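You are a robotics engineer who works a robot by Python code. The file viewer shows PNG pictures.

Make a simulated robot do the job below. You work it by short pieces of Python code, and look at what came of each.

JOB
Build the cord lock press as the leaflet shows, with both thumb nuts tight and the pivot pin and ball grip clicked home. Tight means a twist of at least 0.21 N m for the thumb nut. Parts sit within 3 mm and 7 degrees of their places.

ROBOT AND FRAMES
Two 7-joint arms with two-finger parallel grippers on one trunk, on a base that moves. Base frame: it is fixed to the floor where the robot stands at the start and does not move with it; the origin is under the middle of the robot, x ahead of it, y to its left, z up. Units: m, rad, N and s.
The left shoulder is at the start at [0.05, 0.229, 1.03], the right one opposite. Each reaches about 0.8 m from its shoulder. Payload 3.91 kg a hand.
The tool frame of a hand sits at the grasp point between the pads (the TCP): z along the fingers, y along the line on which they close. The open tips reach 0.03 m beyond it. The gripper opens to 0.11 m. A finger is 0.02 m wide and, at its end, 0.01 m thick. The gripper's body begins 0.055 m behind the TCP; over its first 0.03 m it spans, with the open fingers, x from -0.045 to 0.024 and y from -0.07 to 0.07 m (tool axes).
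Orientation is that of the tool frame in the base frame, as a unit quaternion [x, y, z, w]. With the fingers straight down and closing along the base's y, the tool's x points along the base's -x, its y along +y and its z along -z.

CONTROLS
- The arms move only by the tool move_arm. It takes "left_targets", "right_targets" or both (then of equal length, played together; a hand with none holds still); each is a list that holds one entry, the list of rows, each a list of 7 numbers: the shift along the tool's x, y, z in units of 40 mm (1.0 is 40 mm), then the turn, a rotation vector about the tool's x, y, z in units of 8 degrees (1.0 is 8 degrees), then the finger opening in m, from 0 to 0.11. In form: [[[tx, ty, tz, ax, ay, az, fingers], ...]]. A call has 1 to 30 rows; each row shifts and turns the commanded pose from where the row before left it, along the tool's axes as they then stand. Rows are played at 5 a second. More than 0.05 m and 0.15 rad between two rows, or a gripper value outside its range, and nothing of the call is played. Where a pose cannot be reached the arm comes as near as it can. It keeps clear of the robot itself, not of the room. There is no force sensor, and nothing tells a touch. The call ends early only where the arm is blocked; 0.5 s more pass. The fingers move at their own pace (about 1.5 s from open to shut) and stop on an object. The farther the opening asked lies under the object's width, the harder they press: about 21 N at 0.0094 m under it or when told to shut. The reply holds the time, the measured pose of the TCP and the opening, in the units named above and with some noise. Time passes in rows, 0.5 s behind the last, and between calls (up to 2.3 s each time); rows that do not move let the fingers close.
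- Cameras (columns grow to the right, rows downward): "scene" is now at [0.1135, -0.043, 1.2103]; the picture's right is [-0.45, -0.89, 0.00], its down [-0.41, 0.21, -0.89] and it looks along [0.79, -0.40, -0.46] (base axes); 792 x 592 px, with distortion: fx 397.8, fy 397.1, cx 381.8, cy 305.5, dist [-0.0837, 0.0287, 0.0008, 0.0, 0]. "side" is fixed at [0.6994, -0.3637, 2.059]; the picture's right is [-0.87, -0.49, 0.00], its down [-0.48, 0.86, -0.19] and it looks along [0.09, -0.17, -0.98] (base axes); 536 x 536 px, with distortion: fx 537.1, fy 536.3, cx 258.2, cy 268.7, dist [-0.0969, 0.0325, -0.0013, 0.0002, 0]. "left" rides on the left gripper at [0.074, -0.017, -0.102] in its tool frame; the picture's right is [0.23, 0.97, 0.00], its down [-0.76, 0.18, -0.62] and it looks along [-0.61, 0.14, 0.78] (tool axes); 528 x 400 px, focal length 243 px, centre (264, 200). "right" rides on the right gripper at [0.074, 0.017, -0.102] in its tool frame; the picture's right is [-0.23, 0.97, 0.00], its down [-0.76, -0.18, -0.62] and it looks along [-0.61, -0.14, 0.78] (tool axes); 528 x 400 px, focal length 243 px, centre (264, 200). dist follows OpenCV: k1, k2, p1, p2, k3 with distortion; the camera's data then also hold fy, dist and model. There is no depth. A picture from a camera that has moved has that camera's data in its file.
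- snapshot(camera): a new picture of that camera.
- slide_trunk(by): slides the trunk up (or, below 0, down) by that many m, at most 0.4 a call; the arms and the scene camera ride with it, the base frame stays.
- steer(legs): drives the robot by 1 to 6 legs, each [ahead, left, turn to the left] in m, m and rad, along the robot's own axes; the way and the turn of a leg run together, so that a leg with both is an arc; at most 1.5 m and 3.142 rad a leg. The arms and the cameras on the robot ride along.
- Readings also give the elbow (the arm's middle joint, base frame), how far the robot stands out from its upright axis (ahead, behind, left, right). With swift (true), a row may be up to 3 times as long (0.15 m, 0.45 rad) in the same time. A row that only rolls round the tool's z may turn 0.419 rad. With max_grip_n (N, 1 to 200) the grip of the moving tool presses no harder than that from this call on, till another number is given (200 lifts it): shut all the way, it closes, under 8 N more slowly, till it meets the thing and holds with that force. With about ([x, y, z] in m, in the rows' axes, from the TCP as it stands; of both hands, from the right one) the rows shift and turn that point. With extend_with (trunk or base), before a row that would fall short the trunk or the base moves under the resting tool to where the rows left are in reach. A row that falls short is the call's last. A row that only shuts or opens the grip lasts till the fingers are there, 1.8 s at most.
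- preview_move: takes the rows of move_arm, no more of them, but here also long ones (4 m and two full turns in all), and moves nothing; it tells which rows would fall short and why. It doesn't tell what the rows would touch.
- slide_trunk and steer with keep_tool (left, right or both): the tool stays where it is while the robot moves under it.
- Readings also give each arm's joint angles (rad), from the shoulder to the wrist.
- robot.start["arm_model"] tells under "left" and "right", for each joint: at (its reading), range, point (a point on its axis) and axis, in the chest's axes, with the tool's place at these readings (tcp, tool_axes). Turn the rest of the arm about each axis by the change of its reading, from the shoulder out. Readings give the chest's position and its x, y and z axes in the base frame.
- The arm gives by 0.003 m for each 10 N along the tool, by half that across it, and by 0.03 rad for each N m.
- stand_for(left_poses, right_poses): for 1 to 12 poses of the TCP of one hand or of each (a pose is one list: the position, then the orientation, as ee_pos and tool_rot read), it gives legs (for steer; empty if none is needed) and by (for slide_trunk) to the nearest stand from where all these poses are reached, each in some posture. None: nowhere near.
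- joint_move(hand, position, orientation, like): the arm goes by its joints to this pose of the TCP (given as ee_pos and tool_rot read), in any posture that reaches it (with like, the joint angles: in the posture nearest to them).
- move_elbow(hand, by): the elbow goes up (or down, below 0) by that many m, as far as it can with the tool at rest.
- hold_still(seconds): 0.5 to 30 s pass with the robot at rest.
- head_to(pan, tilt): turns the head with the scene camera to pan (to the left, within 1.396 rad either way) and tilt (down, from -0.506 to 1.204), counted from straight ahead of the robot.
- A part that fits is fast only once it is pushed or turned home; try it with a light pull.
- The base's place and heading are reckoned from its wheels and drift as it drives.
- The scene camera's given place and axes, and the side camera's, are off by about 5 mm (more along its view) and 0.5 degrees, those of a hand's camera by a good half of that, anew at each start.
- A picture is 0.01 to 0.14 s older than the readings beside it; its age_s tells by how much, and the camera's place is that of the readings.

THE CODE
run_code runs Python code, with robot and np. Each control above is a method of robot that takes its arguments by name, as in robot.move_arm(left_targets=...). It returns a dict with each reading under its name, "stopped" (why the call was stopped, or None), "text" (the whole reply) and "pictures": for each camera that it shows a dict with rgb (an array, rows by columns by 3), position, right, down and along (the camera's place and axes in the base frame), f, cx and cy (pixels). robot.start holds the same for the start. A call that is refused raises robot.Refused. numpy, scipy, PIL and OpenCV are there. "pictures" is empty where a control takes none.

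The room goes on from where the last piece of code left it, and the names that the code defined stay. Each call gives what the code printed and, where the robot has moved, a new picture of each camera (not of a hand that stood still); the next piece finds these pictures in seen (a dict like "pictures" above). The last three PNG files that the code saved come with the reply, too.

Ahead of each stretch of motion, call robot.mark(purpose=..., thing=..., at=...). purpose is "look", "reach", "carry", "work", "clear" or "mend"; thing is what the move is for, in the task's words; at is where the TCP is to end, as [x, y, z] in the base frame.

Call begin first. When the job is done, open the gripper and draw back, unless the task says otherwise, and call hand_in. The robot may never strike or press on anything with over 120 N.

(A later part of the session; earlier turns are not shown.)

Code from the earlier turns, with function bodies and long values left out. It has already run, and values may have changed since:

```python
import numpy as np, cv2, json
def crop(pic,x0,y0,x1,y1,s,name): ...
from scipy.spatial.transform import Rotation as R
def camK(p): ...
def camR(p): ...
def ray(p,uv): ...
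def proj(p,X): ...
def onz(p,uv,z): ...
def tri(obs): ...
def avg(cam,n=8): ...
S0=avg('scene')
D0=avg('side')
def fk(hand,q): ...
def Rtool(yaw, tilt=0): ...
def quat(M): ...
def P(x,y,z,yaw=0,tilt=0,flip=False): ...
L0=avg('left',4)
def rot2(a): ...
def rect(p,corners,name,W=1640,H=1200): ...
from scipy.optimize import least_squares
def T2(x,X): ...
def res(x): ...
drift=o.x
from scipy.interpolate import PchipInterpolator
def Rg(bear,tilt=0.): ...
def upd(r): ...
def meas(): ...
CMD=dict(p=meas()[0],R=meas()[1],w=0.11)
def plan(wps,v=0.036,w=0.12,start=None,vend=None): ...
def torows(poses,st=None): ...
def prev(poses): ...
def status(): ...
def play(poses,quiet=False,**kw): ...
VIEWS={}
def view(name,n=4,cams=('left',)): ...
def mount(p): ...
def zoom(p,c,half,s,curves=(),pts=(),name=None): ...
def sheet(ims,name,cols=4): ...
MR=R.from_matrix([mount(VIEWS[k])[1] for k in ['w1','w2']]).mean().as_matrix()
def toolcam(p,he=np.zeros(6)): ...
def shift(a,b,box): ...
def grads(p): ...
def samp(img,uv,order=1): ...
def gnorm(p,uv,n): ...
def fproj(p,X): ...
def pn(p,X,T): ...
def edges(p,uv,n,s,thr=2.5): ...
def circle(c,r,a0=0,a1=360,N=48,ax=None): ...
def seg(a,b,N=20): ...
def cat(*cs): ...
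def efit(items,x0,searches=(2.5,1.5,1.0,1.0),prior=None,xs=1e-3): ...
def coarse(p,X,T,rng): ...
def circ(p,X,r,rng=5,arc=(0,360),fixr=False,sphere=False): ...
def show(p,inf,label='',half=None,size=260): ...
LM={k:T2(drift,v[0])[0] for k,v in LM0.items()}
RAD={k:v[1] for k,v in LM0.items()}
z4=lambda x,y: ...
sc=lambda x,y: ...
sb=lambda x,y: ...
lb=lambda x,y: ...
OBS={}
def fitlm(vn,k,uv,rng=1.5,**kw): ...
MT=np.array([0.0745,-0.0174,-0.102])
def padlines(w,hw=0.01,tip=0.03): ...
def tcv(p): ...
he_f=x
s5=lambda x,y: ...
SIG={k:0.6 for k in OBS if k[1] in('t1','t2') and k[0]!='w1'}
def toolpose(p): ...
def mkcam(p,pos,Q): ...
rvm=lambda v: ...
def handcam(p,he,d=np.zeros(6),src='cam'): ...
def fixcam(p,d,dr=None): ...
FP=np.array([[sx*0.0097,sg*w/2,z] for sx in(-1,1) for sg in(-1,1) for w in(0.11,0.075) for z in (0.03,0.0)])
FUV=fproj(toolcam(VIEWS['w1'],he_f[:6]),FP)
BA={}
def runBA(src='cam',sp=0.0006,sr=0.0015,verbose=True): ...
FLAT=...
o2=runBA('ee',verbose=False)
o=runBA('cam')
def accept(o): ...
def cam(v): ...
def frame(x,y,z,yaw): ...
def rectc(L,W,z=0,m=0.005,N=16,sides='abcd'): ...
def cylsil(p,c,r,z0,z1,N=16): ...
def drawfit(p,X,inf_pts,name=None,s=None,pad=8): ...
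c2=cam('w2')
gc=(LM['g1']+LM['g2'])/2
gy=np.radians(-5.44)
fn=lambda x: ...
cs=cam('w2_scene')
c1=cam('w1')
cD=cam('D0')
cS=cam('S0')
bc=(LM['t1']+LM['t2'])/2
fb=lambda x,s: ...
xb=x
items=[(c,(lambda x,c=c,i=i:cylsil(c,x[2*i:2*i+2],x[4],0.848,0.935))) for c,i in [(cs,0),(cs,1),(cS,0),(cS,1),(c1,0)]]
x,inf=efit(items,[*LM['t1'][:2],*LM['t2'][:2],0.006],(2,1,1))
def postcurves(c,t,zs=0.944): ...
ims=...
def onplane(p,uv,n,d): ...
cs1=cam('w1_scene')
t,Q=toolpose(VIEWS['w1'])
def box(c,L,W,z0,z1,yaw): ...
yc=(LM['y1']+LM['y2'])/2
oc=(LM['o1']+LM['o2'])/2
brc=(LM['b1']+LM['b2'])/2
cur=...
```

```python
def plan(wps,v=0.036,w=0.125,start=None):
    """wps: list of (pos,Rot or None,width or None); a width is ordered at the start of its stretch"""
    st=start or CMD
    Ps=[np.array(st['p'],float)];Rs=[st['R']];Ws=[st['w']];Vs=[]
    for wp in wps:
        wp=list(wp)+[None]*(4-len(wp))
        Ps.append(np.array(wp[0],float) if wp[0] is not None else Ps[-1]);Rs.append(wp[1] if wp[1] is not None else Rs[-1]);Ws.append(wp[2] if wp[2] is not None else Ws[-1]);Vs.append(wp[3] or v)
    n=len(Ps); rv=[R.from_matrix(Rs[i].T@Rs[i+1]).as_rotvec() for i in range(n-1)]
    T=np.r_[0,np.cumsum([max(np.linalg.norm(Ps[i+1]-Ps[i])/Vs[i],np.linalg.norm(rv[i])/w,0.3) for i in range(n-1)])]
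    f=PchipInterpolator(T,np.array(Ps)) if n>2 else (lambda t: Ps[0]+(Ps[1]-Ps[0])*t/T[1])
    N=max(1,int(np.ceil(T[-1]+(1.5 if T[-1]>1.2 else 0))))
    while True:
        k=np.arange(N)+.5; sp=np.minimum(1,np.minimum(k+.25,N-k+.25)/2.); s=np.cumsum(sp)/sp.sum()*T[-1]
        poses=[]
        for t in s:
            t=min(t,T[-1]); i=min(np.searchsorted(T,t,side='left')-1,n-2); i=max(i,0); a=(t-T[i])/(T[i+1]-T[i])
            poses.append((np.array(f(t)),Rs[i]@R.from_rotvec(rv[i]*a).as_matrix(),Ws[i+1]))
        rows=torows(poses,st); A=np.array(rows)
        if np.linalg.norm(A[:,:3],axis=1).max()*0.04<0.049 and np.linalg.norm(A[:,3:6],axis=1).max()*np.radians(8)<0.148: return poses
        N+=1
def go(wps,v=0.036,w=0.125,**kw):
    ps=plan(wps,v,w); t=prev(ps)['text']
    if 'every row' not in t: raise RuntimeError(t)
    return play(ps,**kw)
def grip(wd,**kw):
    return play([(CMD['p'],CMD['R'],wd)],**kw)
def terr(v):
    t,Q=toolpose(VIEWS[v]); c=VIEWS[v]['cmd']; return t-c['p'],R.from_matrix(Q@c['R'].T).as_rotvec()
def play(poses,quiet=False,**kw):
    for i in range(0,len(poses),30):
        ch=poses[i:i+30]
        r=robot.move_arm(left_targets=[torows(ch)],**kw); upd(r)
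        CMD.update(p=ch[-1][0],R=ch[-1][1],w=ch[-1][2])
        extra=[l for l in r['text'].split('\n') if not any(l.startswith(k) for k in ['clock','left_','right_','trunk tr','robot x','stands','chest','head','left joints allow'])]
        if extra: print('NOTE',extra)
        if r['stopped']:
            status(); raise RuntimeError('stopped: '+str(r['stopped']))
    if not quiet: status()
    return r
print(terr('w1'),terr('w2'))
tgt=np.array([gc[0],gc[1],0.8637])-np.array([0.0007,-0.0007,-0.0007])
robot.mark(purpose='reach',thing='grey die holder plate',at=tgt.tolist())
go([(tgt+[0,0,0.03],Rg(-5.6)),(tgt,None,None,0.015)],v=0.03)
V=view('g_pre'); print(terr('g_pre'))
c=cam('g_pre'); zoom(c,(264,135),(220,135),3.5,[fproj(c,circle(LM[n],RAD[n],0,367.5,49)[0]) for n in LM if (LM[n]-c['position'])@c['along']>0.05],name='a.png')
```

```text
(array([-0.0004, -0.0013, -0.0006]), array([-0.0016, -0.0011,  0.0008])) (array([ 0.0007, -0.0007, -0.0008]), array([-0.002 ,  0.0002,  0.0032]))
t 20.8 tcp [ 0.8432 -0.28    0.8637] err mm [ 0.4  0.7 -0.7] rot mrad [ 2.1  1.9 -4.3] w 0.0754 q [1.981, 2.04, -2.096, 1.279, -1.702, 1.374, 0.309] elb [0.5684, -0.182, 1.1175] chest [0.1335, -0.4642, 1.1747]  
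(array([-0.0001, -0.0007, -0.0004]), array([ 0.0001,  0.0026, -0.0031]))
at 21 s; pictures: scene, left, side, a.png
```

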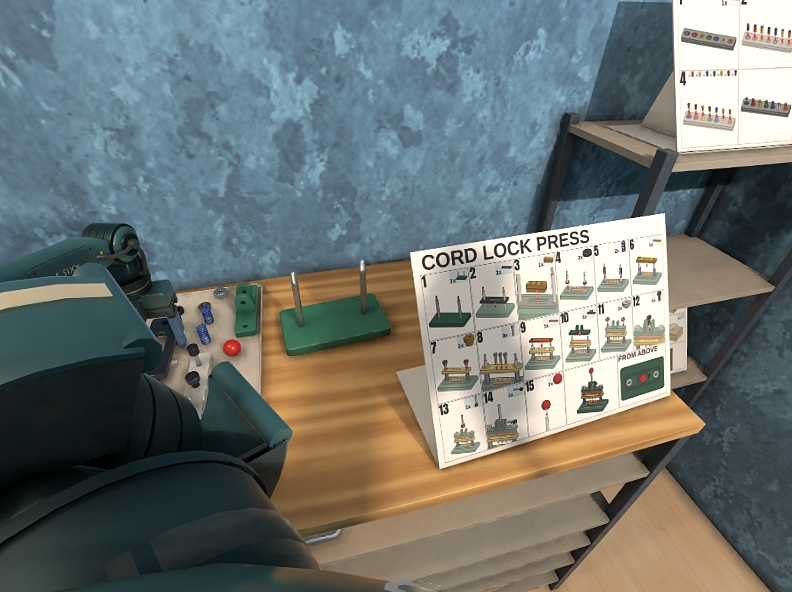

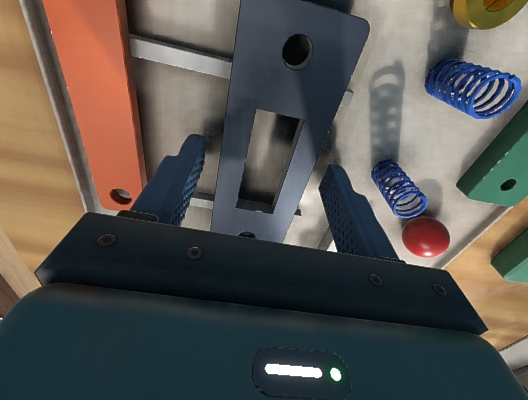

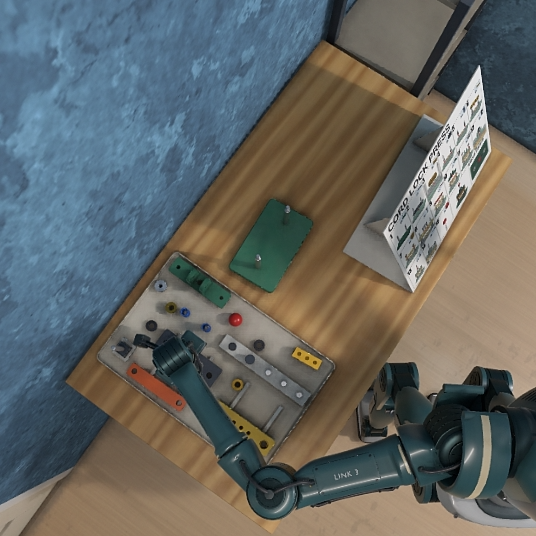

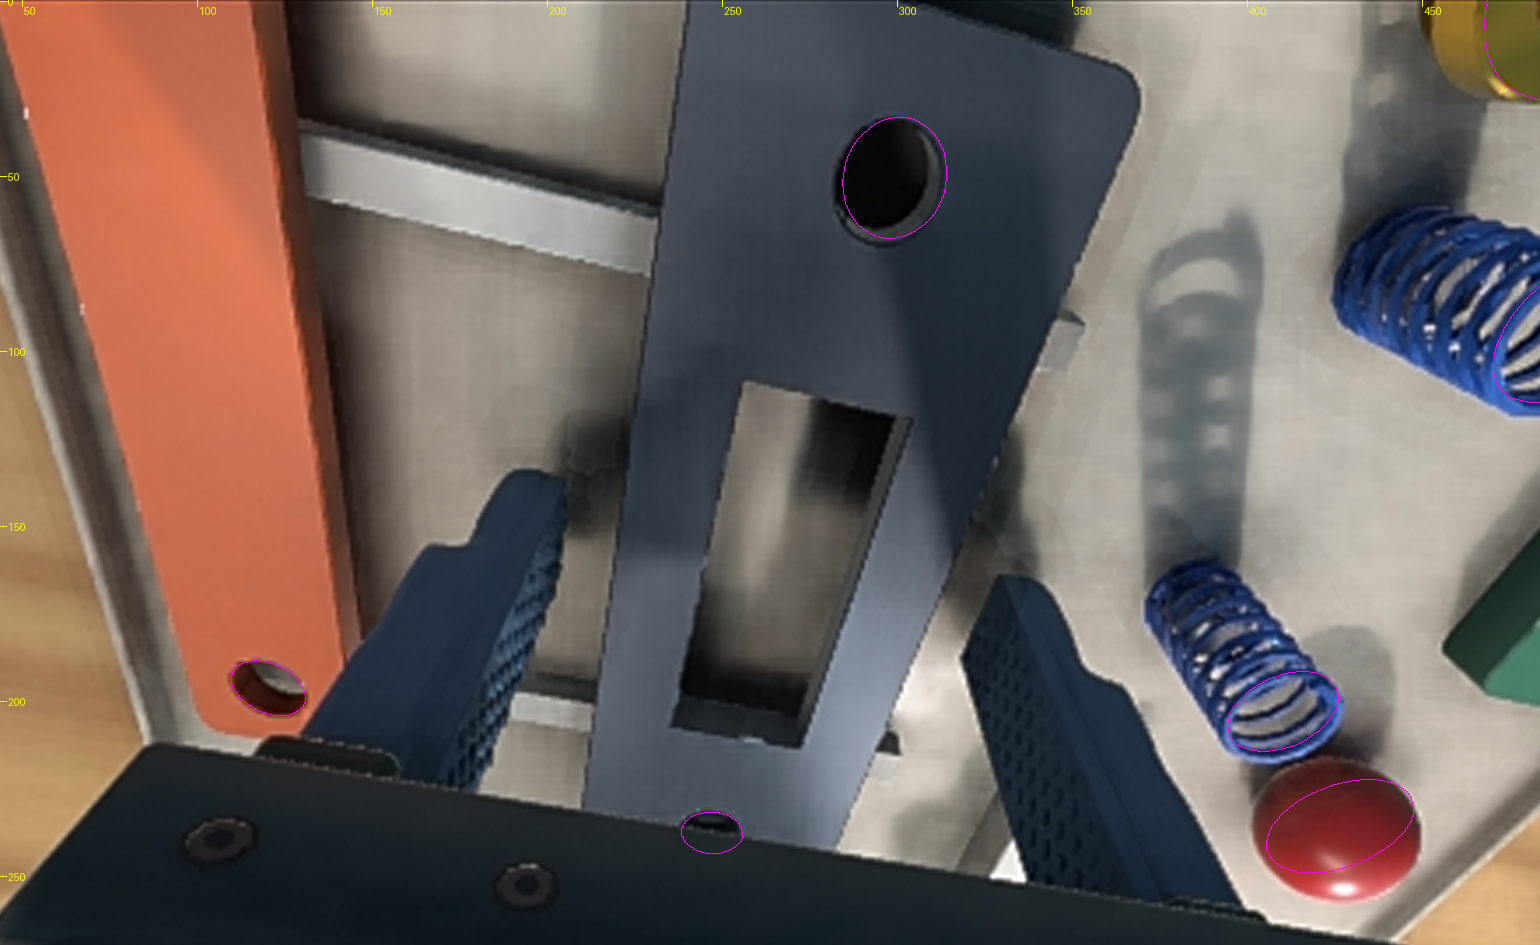

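```python
def addobs(v,ks,rng=3,**kw):
    c=cam(v); ims=[]
    for k in ks:
        kk=dict(kw)
        if k.startswith('bush'): kk['r']=0.0064
        inf=circ(c,LM[k],kk.pop('r',RAD[k]),rng=rng,sphere=(k=='ball'),**kk); OBS[(v,k)]=inf['uv']
        print(v,k,'r',round(inf['r']*1e3,2),'d mm',np.round((inf['X']-LM[k])[:2]*1e3,2),'med',round(inf['med'],2))
        ims.append(show(c,inf,k,size=220))
    return ims
RAD.update(ball=0.0155,b1=.0042,b2=.0042,y1=.0093,y2=.0093,t1=.003,t2=.003,g1=.0067,g2=.0067,o1=.0067,o2=.0067)
ims=addobs('g_pre',['g1','o2','ball','b2']); sheet(ims,'a.png')
accept(runBA())
grip(0.0)
V=view('g_closed')
bc=(LM['t1']+LM['t2'])/2; print(bc,LM['t1'],LM['t2'])
hov=np.array([bc[0],bc[1],1.004])+[0,0.001,0.0005]
robot.mark(purpose='carry',thing='grey die holder plate',at=[bc[0],bc[1],0.874])
p0=CMD['p']
go([(p0+[0,0,0.06],None,None,0.025),([0.83,-0.43,1.012],Rg(-50)),(hov,Rg(-90))])
V=view('g_hov',cams=('left','scene')); print(terr('g_hov'))
zoom(V,(264,135),(220,135),3.5,name='b.png')
```

```text
g_pre g1 r 5.84 d mm [0.23 1.75] med 0.29
g_pre o2 r 6.61 d mm [ 0.07 -0.08] med 0.1
g_pre ball r 15.55 d mm [0.12 1.78] med 0.26
g_pre b2 r 4.35 d mm [-0.47  1.67] med 0.17
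cost 33.85216809932157 n 360
he [-0.0011 -0.002   0.0004 -0.0002  0.0056 -0.0039] sd [0.0003 0.0003 0.0003 0.0024 0.002  0.0019]
dr [-0.0012  0.0013  0.0306] sd [0.0017 0.003  0.0049]
S0 [-0.0041  0.0025 -0.0033  0.0061  0.0061 -0.0008] sd [0.002  0.0027 0.0024 0.0027 0.0028 0.0045]
D0 [-0.0012  0.0048 -0.0015  0.0026  0.0026 -0.0014] sd [0.0052 0.0062 0.0023 0.0051 0.0043 0.0046]
sc [-0.006   0.0008 -0.0036  0.0029  0.005   0.0027] sd [0.0028 0.0029 0.0034 0.0037 0.0044 0.0033]
g_pre [ 0.39 -0.38  0.1   0.89 -0.37 -0.3 ] ee-cam [ 0.44  1.4  -0.3 ]
w1 [-0.36  0.13 -0.06 -0.14  1.26 -0.68] ee-cam [-0.15  1.48  0.84]
w2 [ 0.04  0.21 -0.09 -0.46  0.07  2.53] ee-cam [-0.29  0.02 -0.04]
w1 rms 0.13 {}
w2 rms 0.19 {'g1': [-0.3, -0.7]}
D0 rms 0.27 {'spr1': [-0.9, -1.3], 'spr2': [0.2, -0.9]}
S0 rms 0.14 {}
L0 rms 0.2 {}
w1_scene rms 0.09 {}
w2_scene rms 0.04 {}
g_pre rms 0.15 {}
t 22.1 tcp [ 0.8432 -0.2798  0.8635] err mm [ 0.4  0.9 -0.9] rot mrad [ 0.   0.  -2.3] w 0.0558 q [1.981, 2.04, -2.098, 1.279, -1.702, 1.372, 0.309] elb [0.5684, -0.182, 1.1175] chest [0.1335, -0.4642, 1.1747]  
[ 0.8145 -0.6047  0.9613] [ 0.8142 -0.5428  0.9613] [ 0.8148 -0.6666  0.9613]
t 25.9 tcp [ 0.8141 -0.6031  1.0038] err mm [-0.4  0.6 -0.7] rot mrad [ 1.4 -1.4 -0. ] w 0.0558 q [1.752, 1.381, -1.745, 1.395, -1.543, 1.58, -0.45] elb [0.665, -0.3432, 1.1892] chest [0.1341, -0.466, 1.1792]  
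(array([ 0.0008,  0.0014, -0.0005]), array([ 0.0043, -0.0034, -0.0026]))
at 26 s; pictures: scene, left, side, a.png, b.png
```

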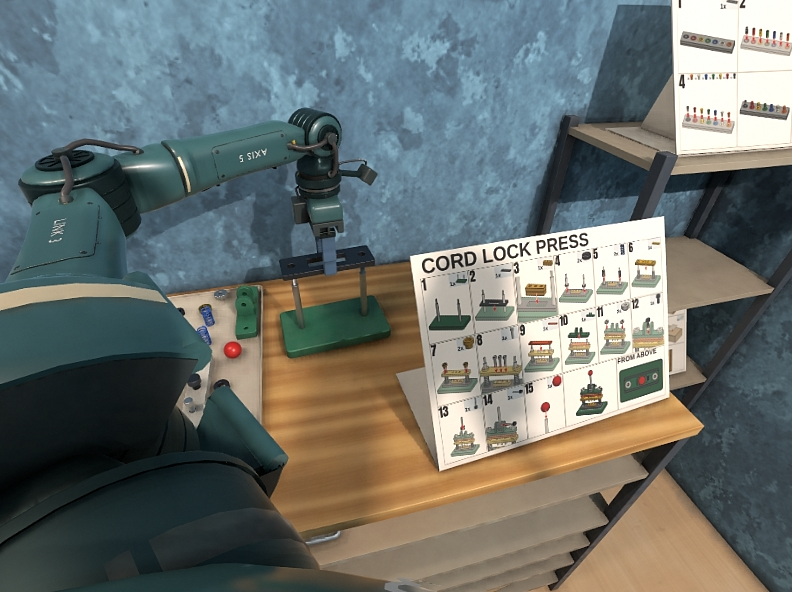

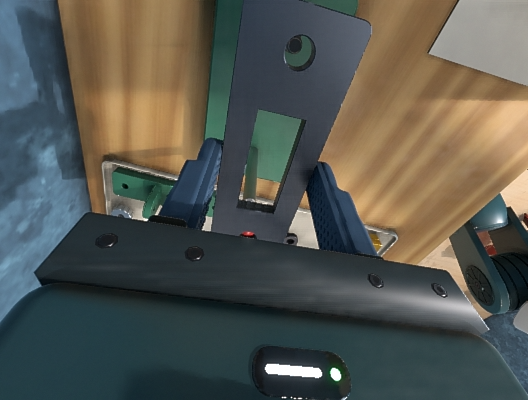

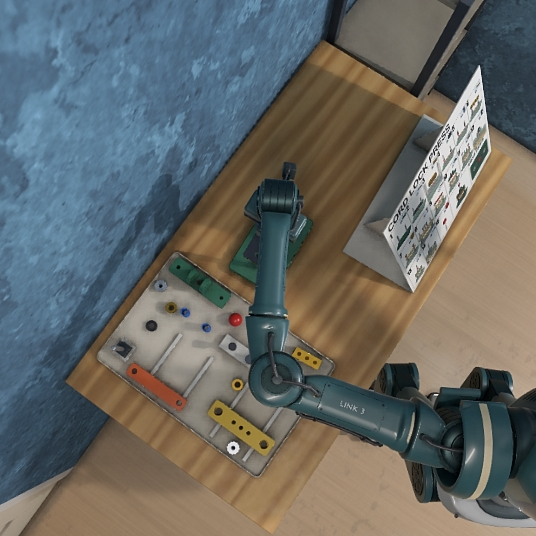

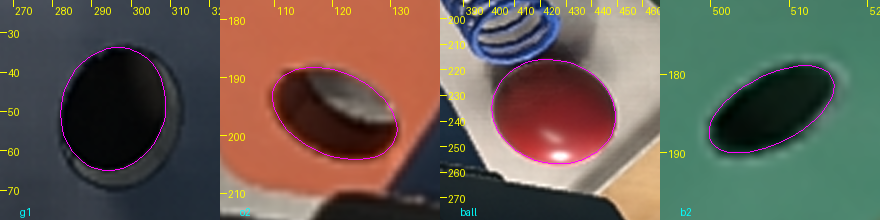

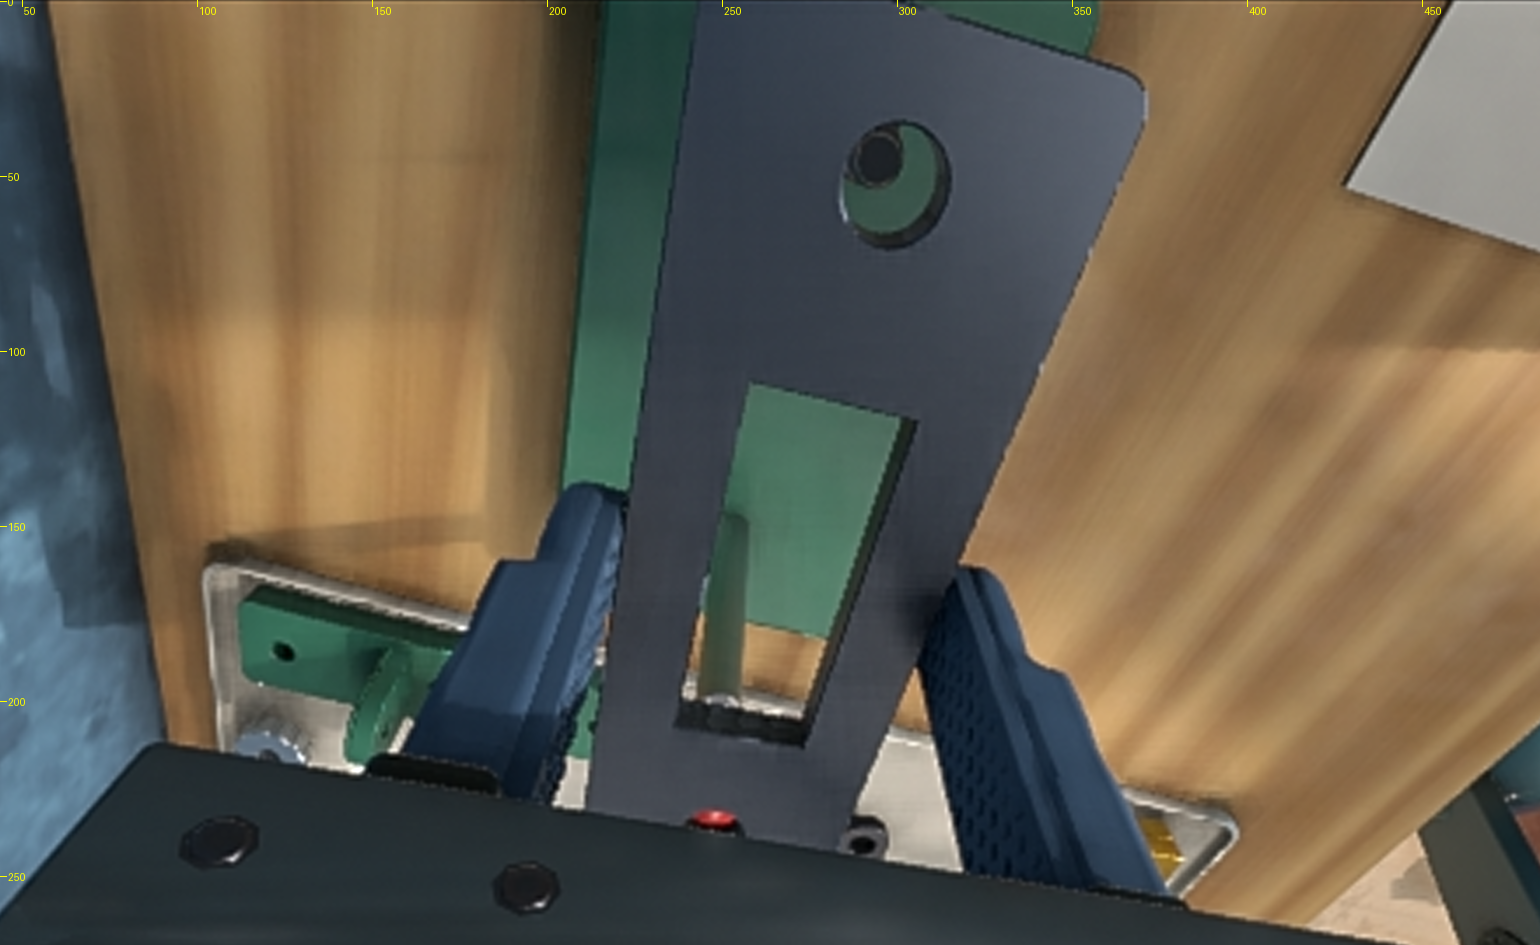

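```python
HS=0.1233/2
def pose6(x): 
    Q=rvm([0,0,x[3]])@rvm([x[4],x[5],0]); return lambda c:(c[0]@Q.T+x[:3],c[1]@Q.T)
def greymodel(x):
    L,W,wl,ww,r=x[6:11]
    return pose6(x)(cat(seg([-0.05,W/2,0],[0.066,W/2,0],40),seg([0.02,-W/2,0],[0.07,-W/2,0],20),seg([-0.055,-W/2,0],[-0.02,-W/2,0],10),seg([L/2,-0.02,0],[L/2,-0.002,0],10),rectc(wl,ww,m=0.002,N=10),circle([HS,0,0],r)))
def inhand(v,X):
    c=cam(v); Q=camR(c)@(MR@rvm(BA['he'][3:6])).T; t=c['position']-Q@(MT+BA['he'][:3]); return (np.array(X)-t)@Q
def tp(v):
    c=cam(v); Q=camR(c)@(MR@rvm(BA['he'][3:6])).T; return c['position']-Q@(MT+BA['he'][:3]),Q
c=cam('g_pre')
x0=[gc[0],gc[1],0.8414,gy,0,0,0.158,0.056,0.0674,0.026,0.0069]
x,inf=efit([(c,greymodel)],x0,(2,1.5,1,1),prior=lambda x:np.r_[(x[2]-LM['g1'][2])*1e4,x[4:6]*1e3]); print('pre',x,inf['med']); ims=[drawfit(c,greymodel(x)[0],inf['pts'][0])]
OBS[('g_pre','g1')]=fproj(c,pose6(x)((np.array([[HS,0,0]]),np.zeros((1,3))))[0])[0]; xg=x
print('in hand',inhand('g_pre',x[:3]))
c=cam('g_hov'); t,Q=tp('g_hov')
x0=np.r_[t+Q@(inhand('g_pre',x[:3])*[1,0,1]),-np.pi/2,0,0,x[6:]]
x,inf=efit([(c,greymodel)],x0,(2,1.5,1,1),prior=lambda x:np.r_[(x[6:]-xg[6:])*1e4,x[4:6]*30]); print('hov',x,np.degrees(x[3]),inf['med']); ims+=[drawfit(c,greymodel(x)[0],inf['pts'][0])]; xh=x
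print('in hand',inhand('g_hov',x[:3]), 'tool yaw',np.degrees(np.arctan2(Q[1,0],Q[0,0])))
inf=circ(c,LM['t2'],0.003,rng=4); print('t2',inf['X'],inf['r'],LM['t2']); ims.append(show(c,inf,half=22,size=500)); OBS[('g_hov','t2')]=inf['uv']
fn=lambda x:cylsil(c,x[:2],x[2],0.855,0.93)
x,inf=efit([(c,fn)],[*LM['t1'][:2],0.0058],(2,1,1),prior=lambda x:(x[1]-LM['t1'][1])*1e4); print('post1',x,LM['t1']); ims.append(drawfit(c,fn(x)[0],inf['pts'][0]))
ims+=addobs('g_hov',['b1'])
sheet(ims,'a.png',3)
print('holes',pose6(xh)((np.array([[-HS,0,0],[HS,0,0]]),np.zeros((2,3))))[0])
```

```text
pre [ 0.8432 -0.2814  0.8397 -0.0901  0.      0.0001  0.1585  0.056   0.0666  0.0261  0.0067] 0.2681742411189337
in hand [ 0.0001 -0.0004  0.0244]
hov [ 0.8151 -0.602   0.98   -1.5693  0.0314  0.0106  0.1584  0.056   0.0667  0.0261  0.0072] -89.91442658101441 0.2066860752812505
in hand [-0.0002  0.0004  0.0239] tool yaw -90.14983892915748
t2 [ 0.8157 -0.6653  0.9613] 0.0034420281162158045 [ 0.8148 -0.6666  0.9613]
post1 [ 0.8149 -0.5428  0.0073] [ 0.8142 -0.5428  0.9613]
g_hov b1 r 3.82 d mm [0.5 2.5] med 0.13
holes [[ 0.815  -0.5403  0.9807]
 [ 0.8152 -0.6636  0.9794]]
at 26 s; pictures: a.png
```

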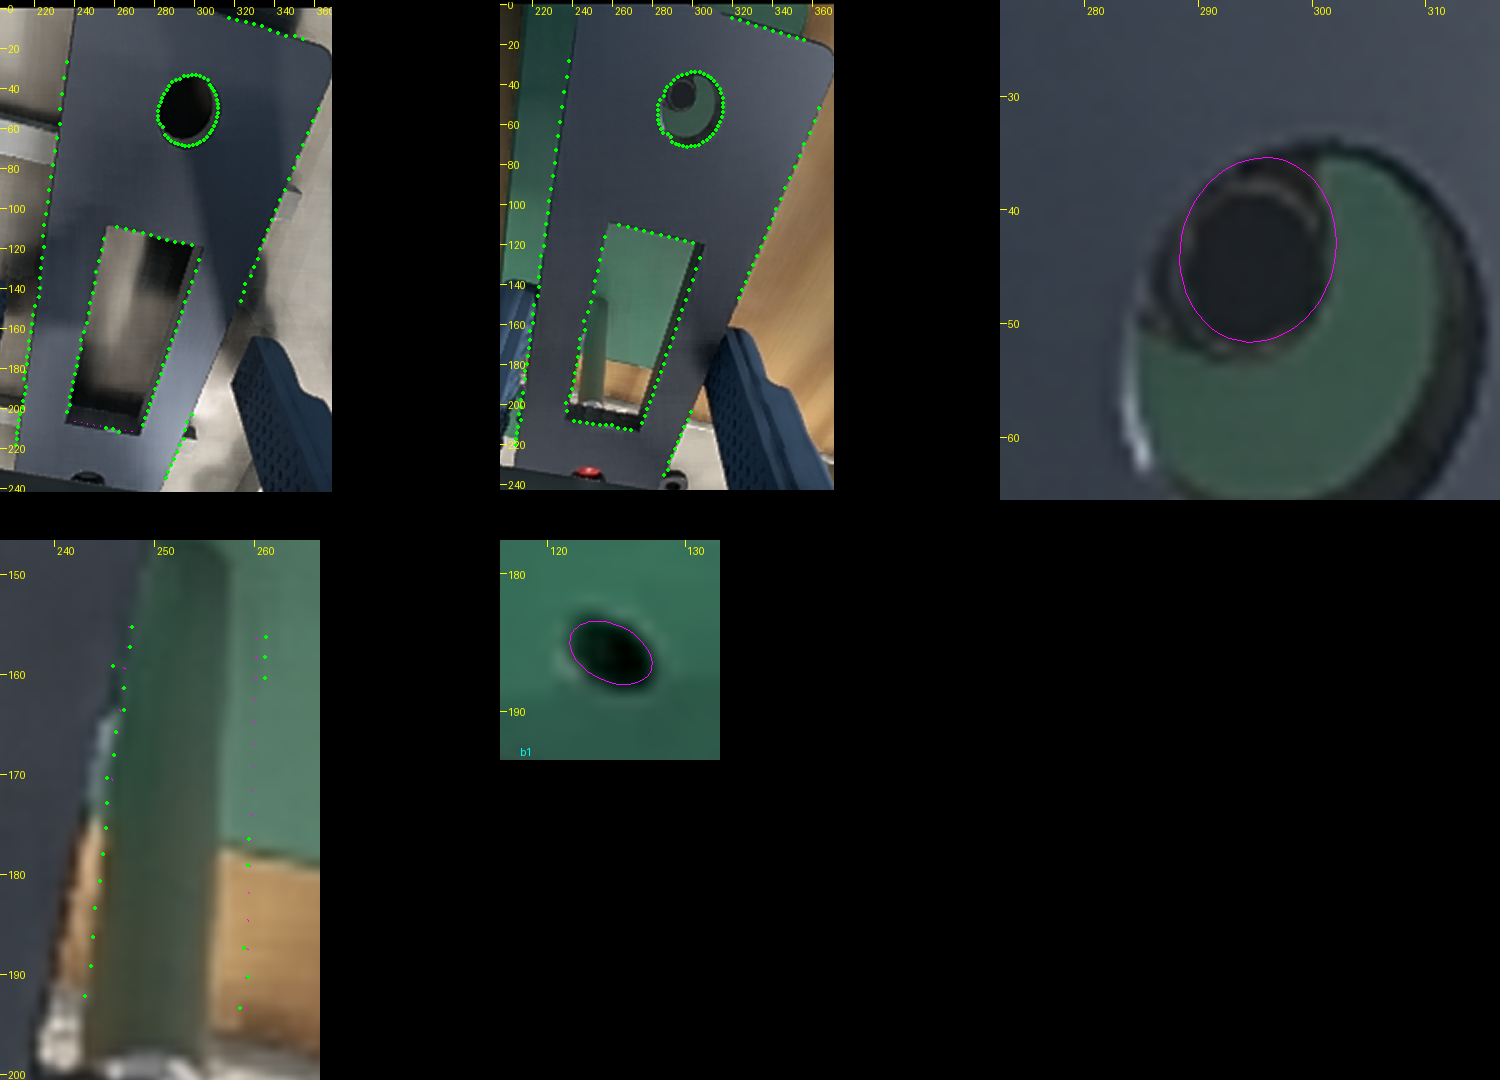

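```python
def greymodel(x):
    L,W,wl,ww,r=x[6:11]
    return pose6(x)(cat(seg([-0.05,W/2,0],[-0.02,W/2,0],12),seg([0.02,W/2,0],[0.066,W/2,0],25),seg([0.02,-W/2,0],[0.07,-W/2,0],25),seg([-0.055,-W/2,0],[-0.02,-W/2,0],12),seg([L/2,-0.02,0],[L/2,-0.002,0],10),rectc(wl,ww,m=0.002,N=10,sides='acd'),circle([HS,0,0],r)))
x0=np.r_[xh[:4],0,0,0.158,0.056,0.0674,0.026,0.0072]; x0[2]=0.981
x,inf=efit([(c,greymodel)],x0,(1.5,1,1),prior=lambda x:np.r_[(x[7]-0.0562)*1e4,x[4:6]*100]); print('hov',x,np.degrees(x[3]),inf['med']); ims=[drawfit(c,greymodel(x)[0],inf['pts'][0],s=3)]; xh=x
print('in hand',inhand('g_hov',x[:3]))
inf=circ(c,onz(c,(294.3,45.3),0.9613),0.0029,rng=0.5,fixr=True); print('t2',inf['X'],inf['r'],LM['t2']); ims.append(show(c,inf,half=22,size=500)); OBS[('g_hov','t2')]=inf['uv']; T2m=inf['X']
fn=lambda x:cylsil(c,x[:2],x[2],0.875,0.93)
x,inf=efit([(c,fn)],[0.816,-0.5415,0.0058],(1.5,1,1),prior=lambda x:(x[1]+0.5415)*1e4); print('post1',x,LM['t1']); ims.append(drawfit(c,fn(x)[0],inf['pts'][0]))
sheet(ims,'a.png',3)
Hh=pose6(xh)((np.array([[-HS,0,0],[HS,0,0]]),np.zeros((2,3))))[0]; print('holes',Hh)
cs=cam('g_hov_scene')
zoom(cs,(328,275),(55,45),10,[fproj(cs,b) for b in box(xh,0.158,0.056,xh[2]-0.009,xh[2],xh[3])]+[fproj(cs,circle(h,0.007,0,367.5,49)[0]) for h in Hh]+[fproj(cs,circle(LM[t]-[0,0,dz],0.006,0,367.5,49)[0]) for t in('t1','t2') for dz in (0.022,)],name='b.png')
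```

```text
hov [ 0.8152 -0.602   0.9798 -1.5705  0.0208  0.0055  0.1583  0.0561  0.0671  0.0253  0.0072] -89.98064016793919 0.13943651276696611
in hand [-0.0002  0.0002  0.0242]
t2 [ 0.8155 -0.6645  0.9613] 0.0028999440347555814 [ 0.8148 -0.6666  0.9613]
post1 [ 0.8165 -0.5415  0.0056] [ 0.8142 -0.5428  0.9613]
holes [[ 0.8152 -0.5403  0.9801]
 [ 0.8152 -0.6636  0.9795]]
at 26 s; pictures: a.png, b.png
```

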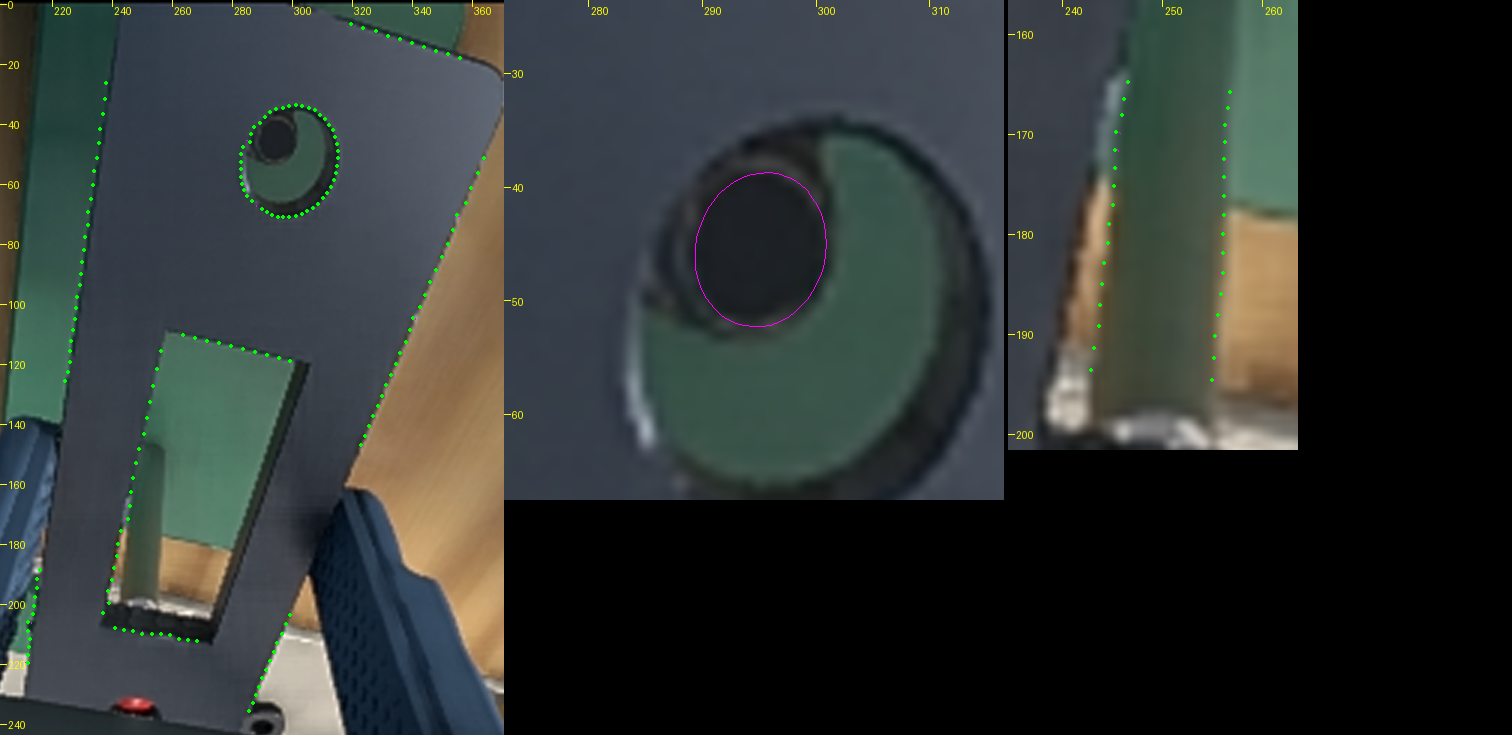

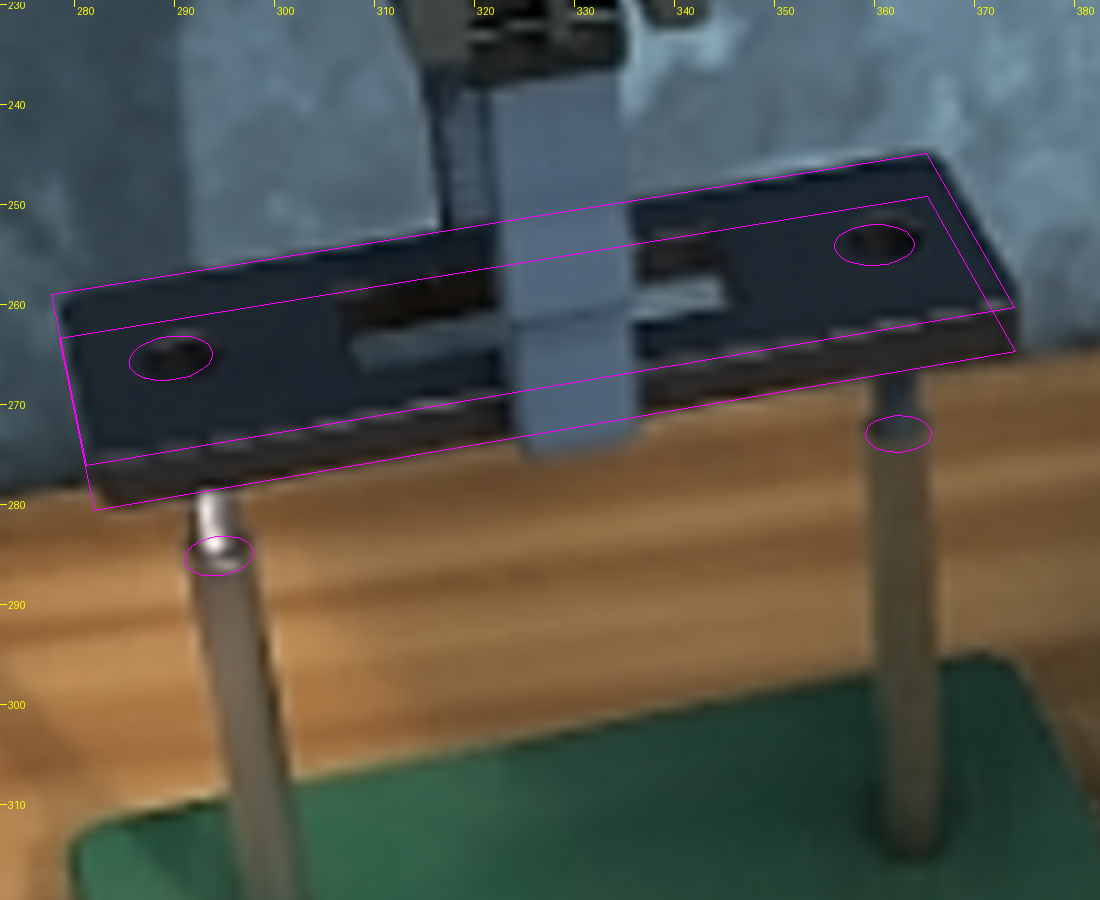

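```python
p=CMD['p']+[0.0005,-0.0009,0]
go([(p-[0,0,0.008],Rg(-90.2)),(p-[0,0,0.045],)],v=0.008)
V=view('g_mid',cams=('left','scene')); print(terr('g_mid'))
c=cam('g_mid'); cs=cam('g_mid_scene')
sheet([zoom(c,(298,50),(30,30),10),zoom(cs,(328,290),(55,40),7.5)],'a.png',2)
```

```text
t 27.8 tcp [ 0.8149 -0.6049  0.9598] err mm [-0.1 -0.3  0.3] rot mrad [ 2.8 -5.7 -2.2] w 0.0558 q [1.658, 1.372, -1.773, 1.388, -1.539, 1.457, -0.454] elb [0.6665, -0.3451, 1.1853] chest [0.1342, -0.466, 1.1792]  
(array([-0.0002,  0.0007, -0.0013]), array([ 0.0045, -0.0046, -0.0011]))
at 28 s; pictures: scene, left, side, a.png
```

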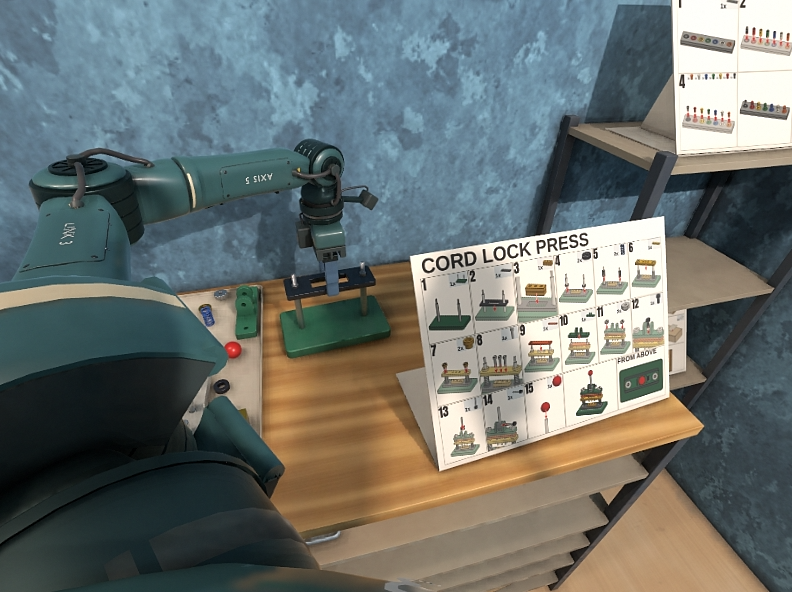

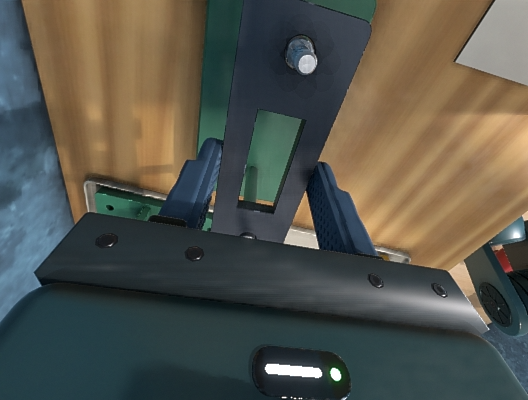

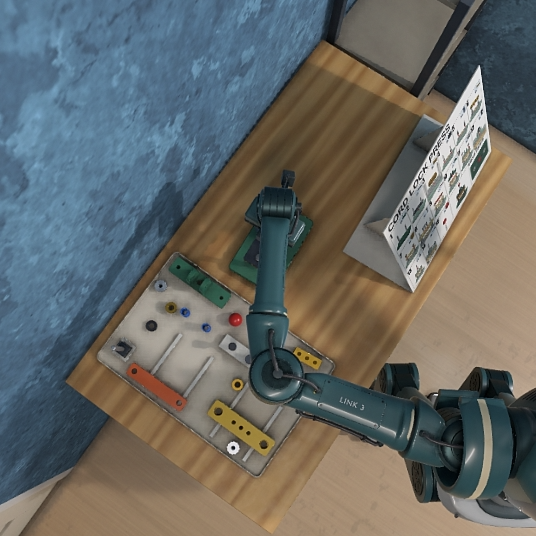

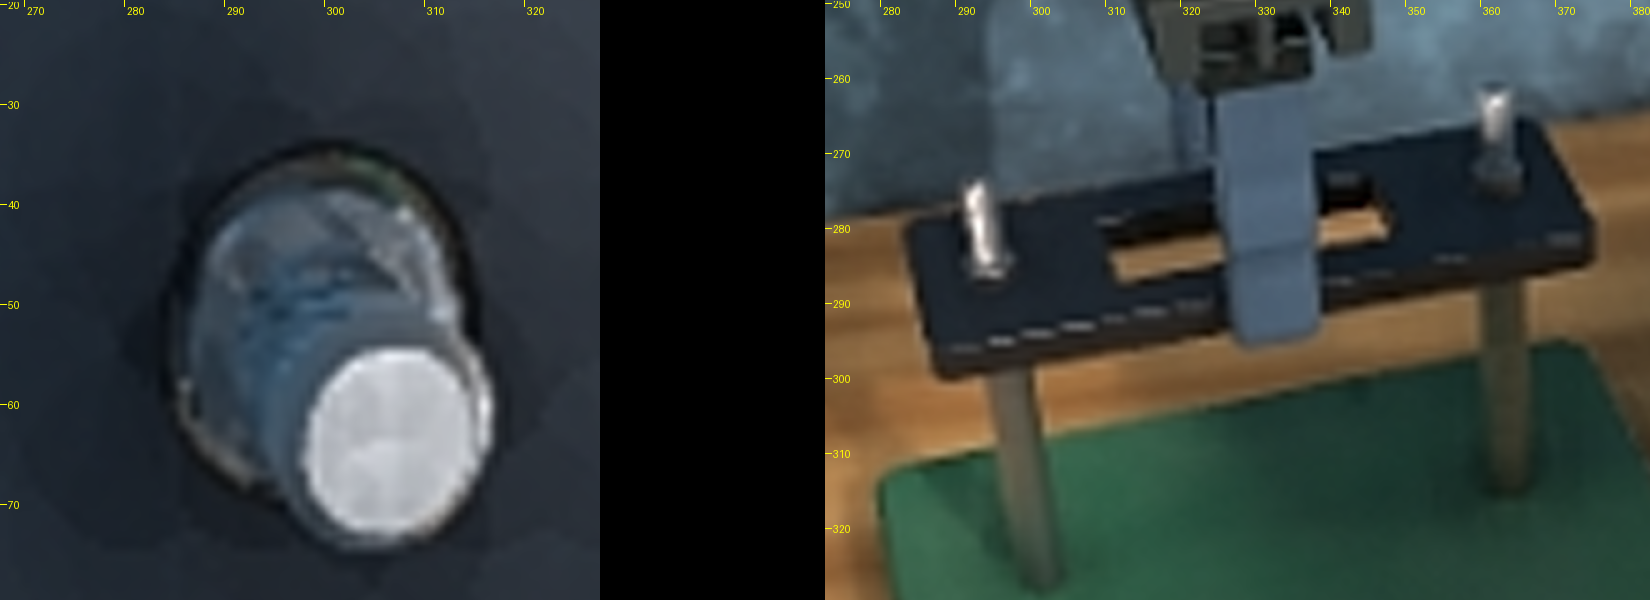

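```python
inf=circ(c,LM['t2'],0.003,rng=8); print('t2',inf['X'],inf['r']); OBS[('g_mid','t2')]=inf['uv']; im0=show(c,inf)
p=CMD['p'].copy(); p[2]=0.8755
go([(p+[0,0,0.012],),(p,None,None,0.006)],v=0.018)
V=view('g_low',cams=('left','scene')); print(terr('g_low'))
c=cam('g_low'); cs=cam('g_low_scene')
inf=circ(c,LM['t2'],0.003,rng=25); print('t2',inf['X'],inf['r'])
sheet([zoom(c,(300,120),(130,120),3,[inf['curve']]),zoom(cs,(335,310),(65,55),7)],'a.png',2)
c1=cam('w1'); cD=cam('D0'); cS=cam('S0')
for cc,uv in [(cD,sc(860,625)),(cD,sc(1005,735))]: print('rim',onz(cc,uv,0.833))
for z in (0.828,0.833,0.838): print(z,onz(c1,(330,192.5),z),onz(cS,(464,326.5),z))
```

```text
t2 [ 0.8151 -0.6655  0.9613] 0.003012584378450042
t 30.2 tcp [ 0.8145 -0.6051  0.876 ] err mm [-0.5 -0.5  0.5] rot mrad [-0.  -5.7  0.7] w 0.0558 q [1.47, 1.318, -1.82, 1.319, -1.513, 1.227, -0.468] elb [0.6676, -0.3601, 1.1664] chest [0.1343, -0.466, 1.1792]  
(array([ 0.0002, -0.0001,  0.    ]), array([ 0.0016, -0.0058,  0.0007]))
t2 [ 0.8127 -0.6647  0.9613] 0.0029135486803799396
rim [ 0.6609 -0.4497  0.833 ]
rim [ 0.5592 -0.4378  0.833 ]
0.828 [ 0.6446 -0.4536  0.828 ] [ 0.6006 -0.4465  0.828 ]
0.833 [ 0.6472 -0.4568  0.833 ] [ 0.5939 -0.4411  0.833 ]
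0.838 [ 0.6497 -0.4601  0.838 ] [ 0.5872 -0.4357  0.838 ]
at 30 s; pictures: scene, left, side, a.png
```

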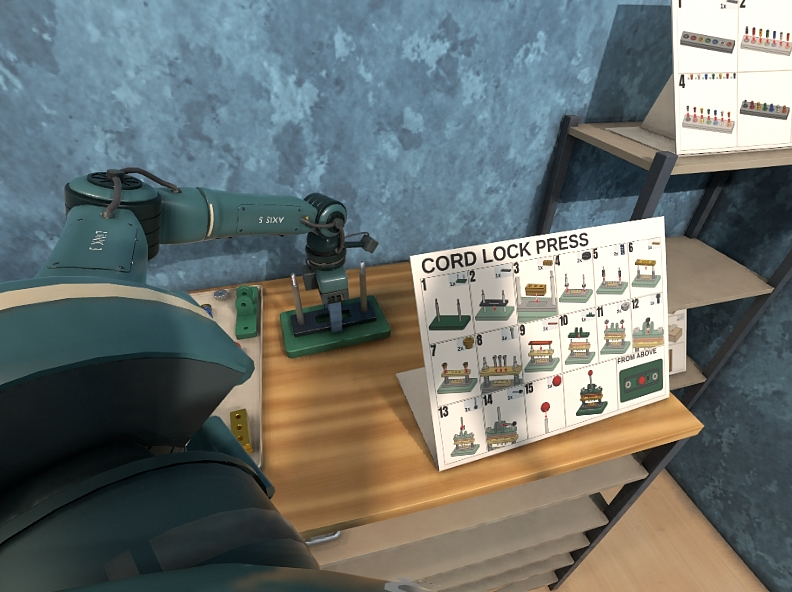

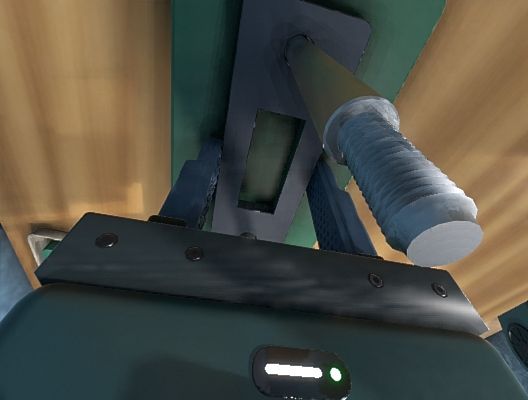

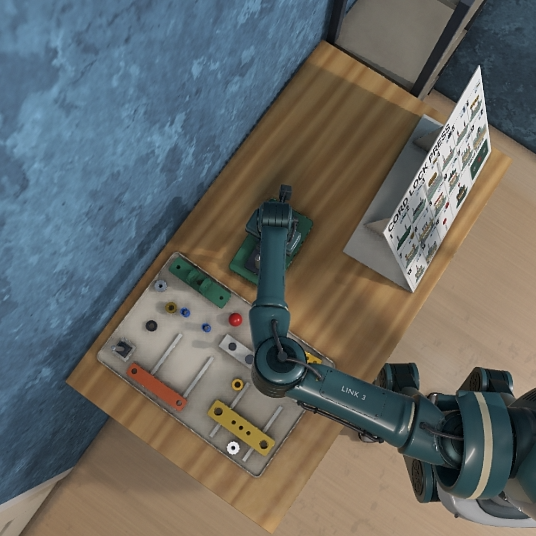

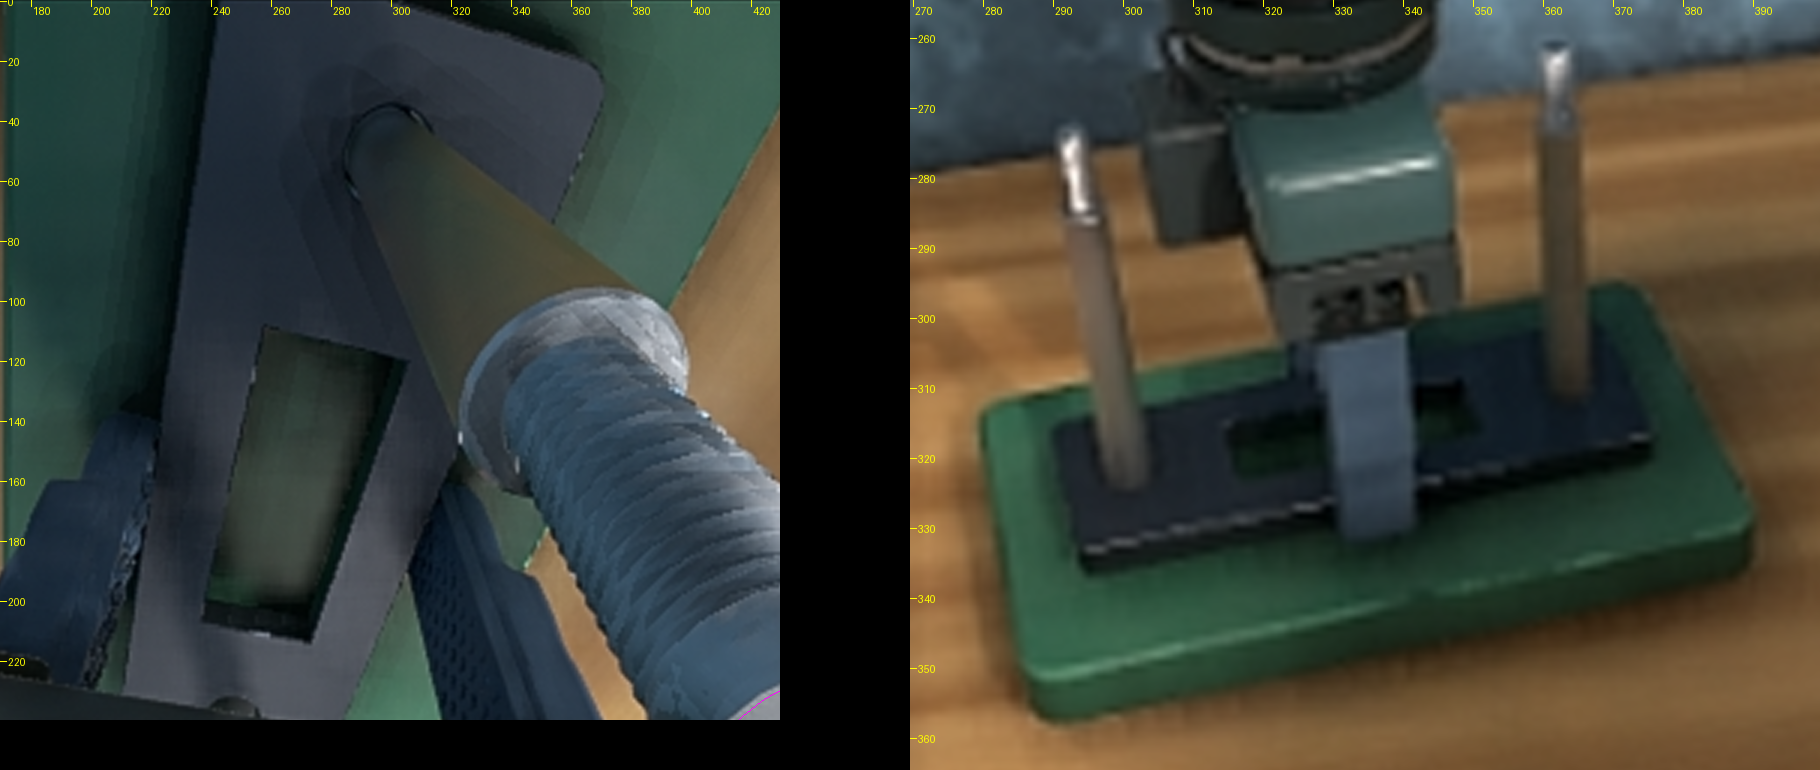

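```python
robot.mark(purpose='clear',thing='grey die holder plate',at=[0.78,-0.60,0.97])
grip(0.068)
V=view('g_rel'); c2=cam('g_rel'); c=cam('g_low')
def fitgrey(v,x0):
    c=cam(v); x,inf=efit([(c,gm2)],x0,(2,1.5,1,1),prior=lambda x:np.r_[(x[6:]-xh[6:])*1e4,x[4:6]*300]); return x,inf
def gm2(x):
    L,W,wl,ww,r=x[6:11]
    return pose6(x)(cat(seg([-0.05,W/2,0],[-0.02,W/2,0],12),seg([0.058,W/2,0],[0.07,W/2,0],15),seg([0.02,-W/2,0],[0.07,-W/2,0],25),seg([-0.055,-W/2,0],[-0.02,-W/2,0],12),seg([L/2,-0.02,0],[L/2,-0.002,0],10),rectc(wl,ww,m=0.002,N=10,sides='ac')))
ims=[]
for v in ['g_low','g_rel']:
    t,Q=tp(v); x,inf=fitgrey(v,np.r_[t+Q@[0,0.0002,0.0242],-np.pi/2,0,0,xh[6:]]); print(v,x[:6],np.degrees(x[3]),inhand(v,x[:3]),inf['med'])
    ims.append(drawfit(cam(v),gm2(x)[0],inf['pts'][0],s=2))
xgr=x
fn=lambda x: cat(cylsil(c,x[:2],x[2],0.858,0.92,20),circle([x[0],x[1],x[3]],x[4]),circle([x[0],x[1],x[5]],x[6],190,350,30))
x0=[0.8127,-0.6647,0.0053,0.9613,0.0029,0.9415,0.0052]
ims.append(zoom(c,(385,150),(110,125),3.5,[np.array([q,q+.5]) for q in fproj(c,fn(x0)[0])]))
sheet(ims,'a.png',3); print(c['position'])
```

```text
t 31.5 tcp [ 0.8148 -0.6053  0.8757] err mm [-0.2 -0.7  0.2] rot mrad [ 0.   2.8 -0.7] w 0.0676 q [1.466, 1.312, -1.819, 1.306, -1.503, 1.229, -0.48] elb [0.6686, -0.3631, 1.1664] chest [0.1336, -0.4659, 1.1792]  
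g_low [ 0.8149 -0.6046  0.8504 -1.5701  0.0001 -0.0009] -89.9589041847782 [-0.      0.0004  0.0252] 0.2340305330761489
g_rel [ 0.8159 -0.6043  0.8477 -1.5709  0.     -0.0002] -90.00845041456869 [-0.0003  0.0006  0.0267] 0.16091072795064804
[ 0.8338 -0.6783  0.9771]
at 32 s; pictures: scene, left, side
```

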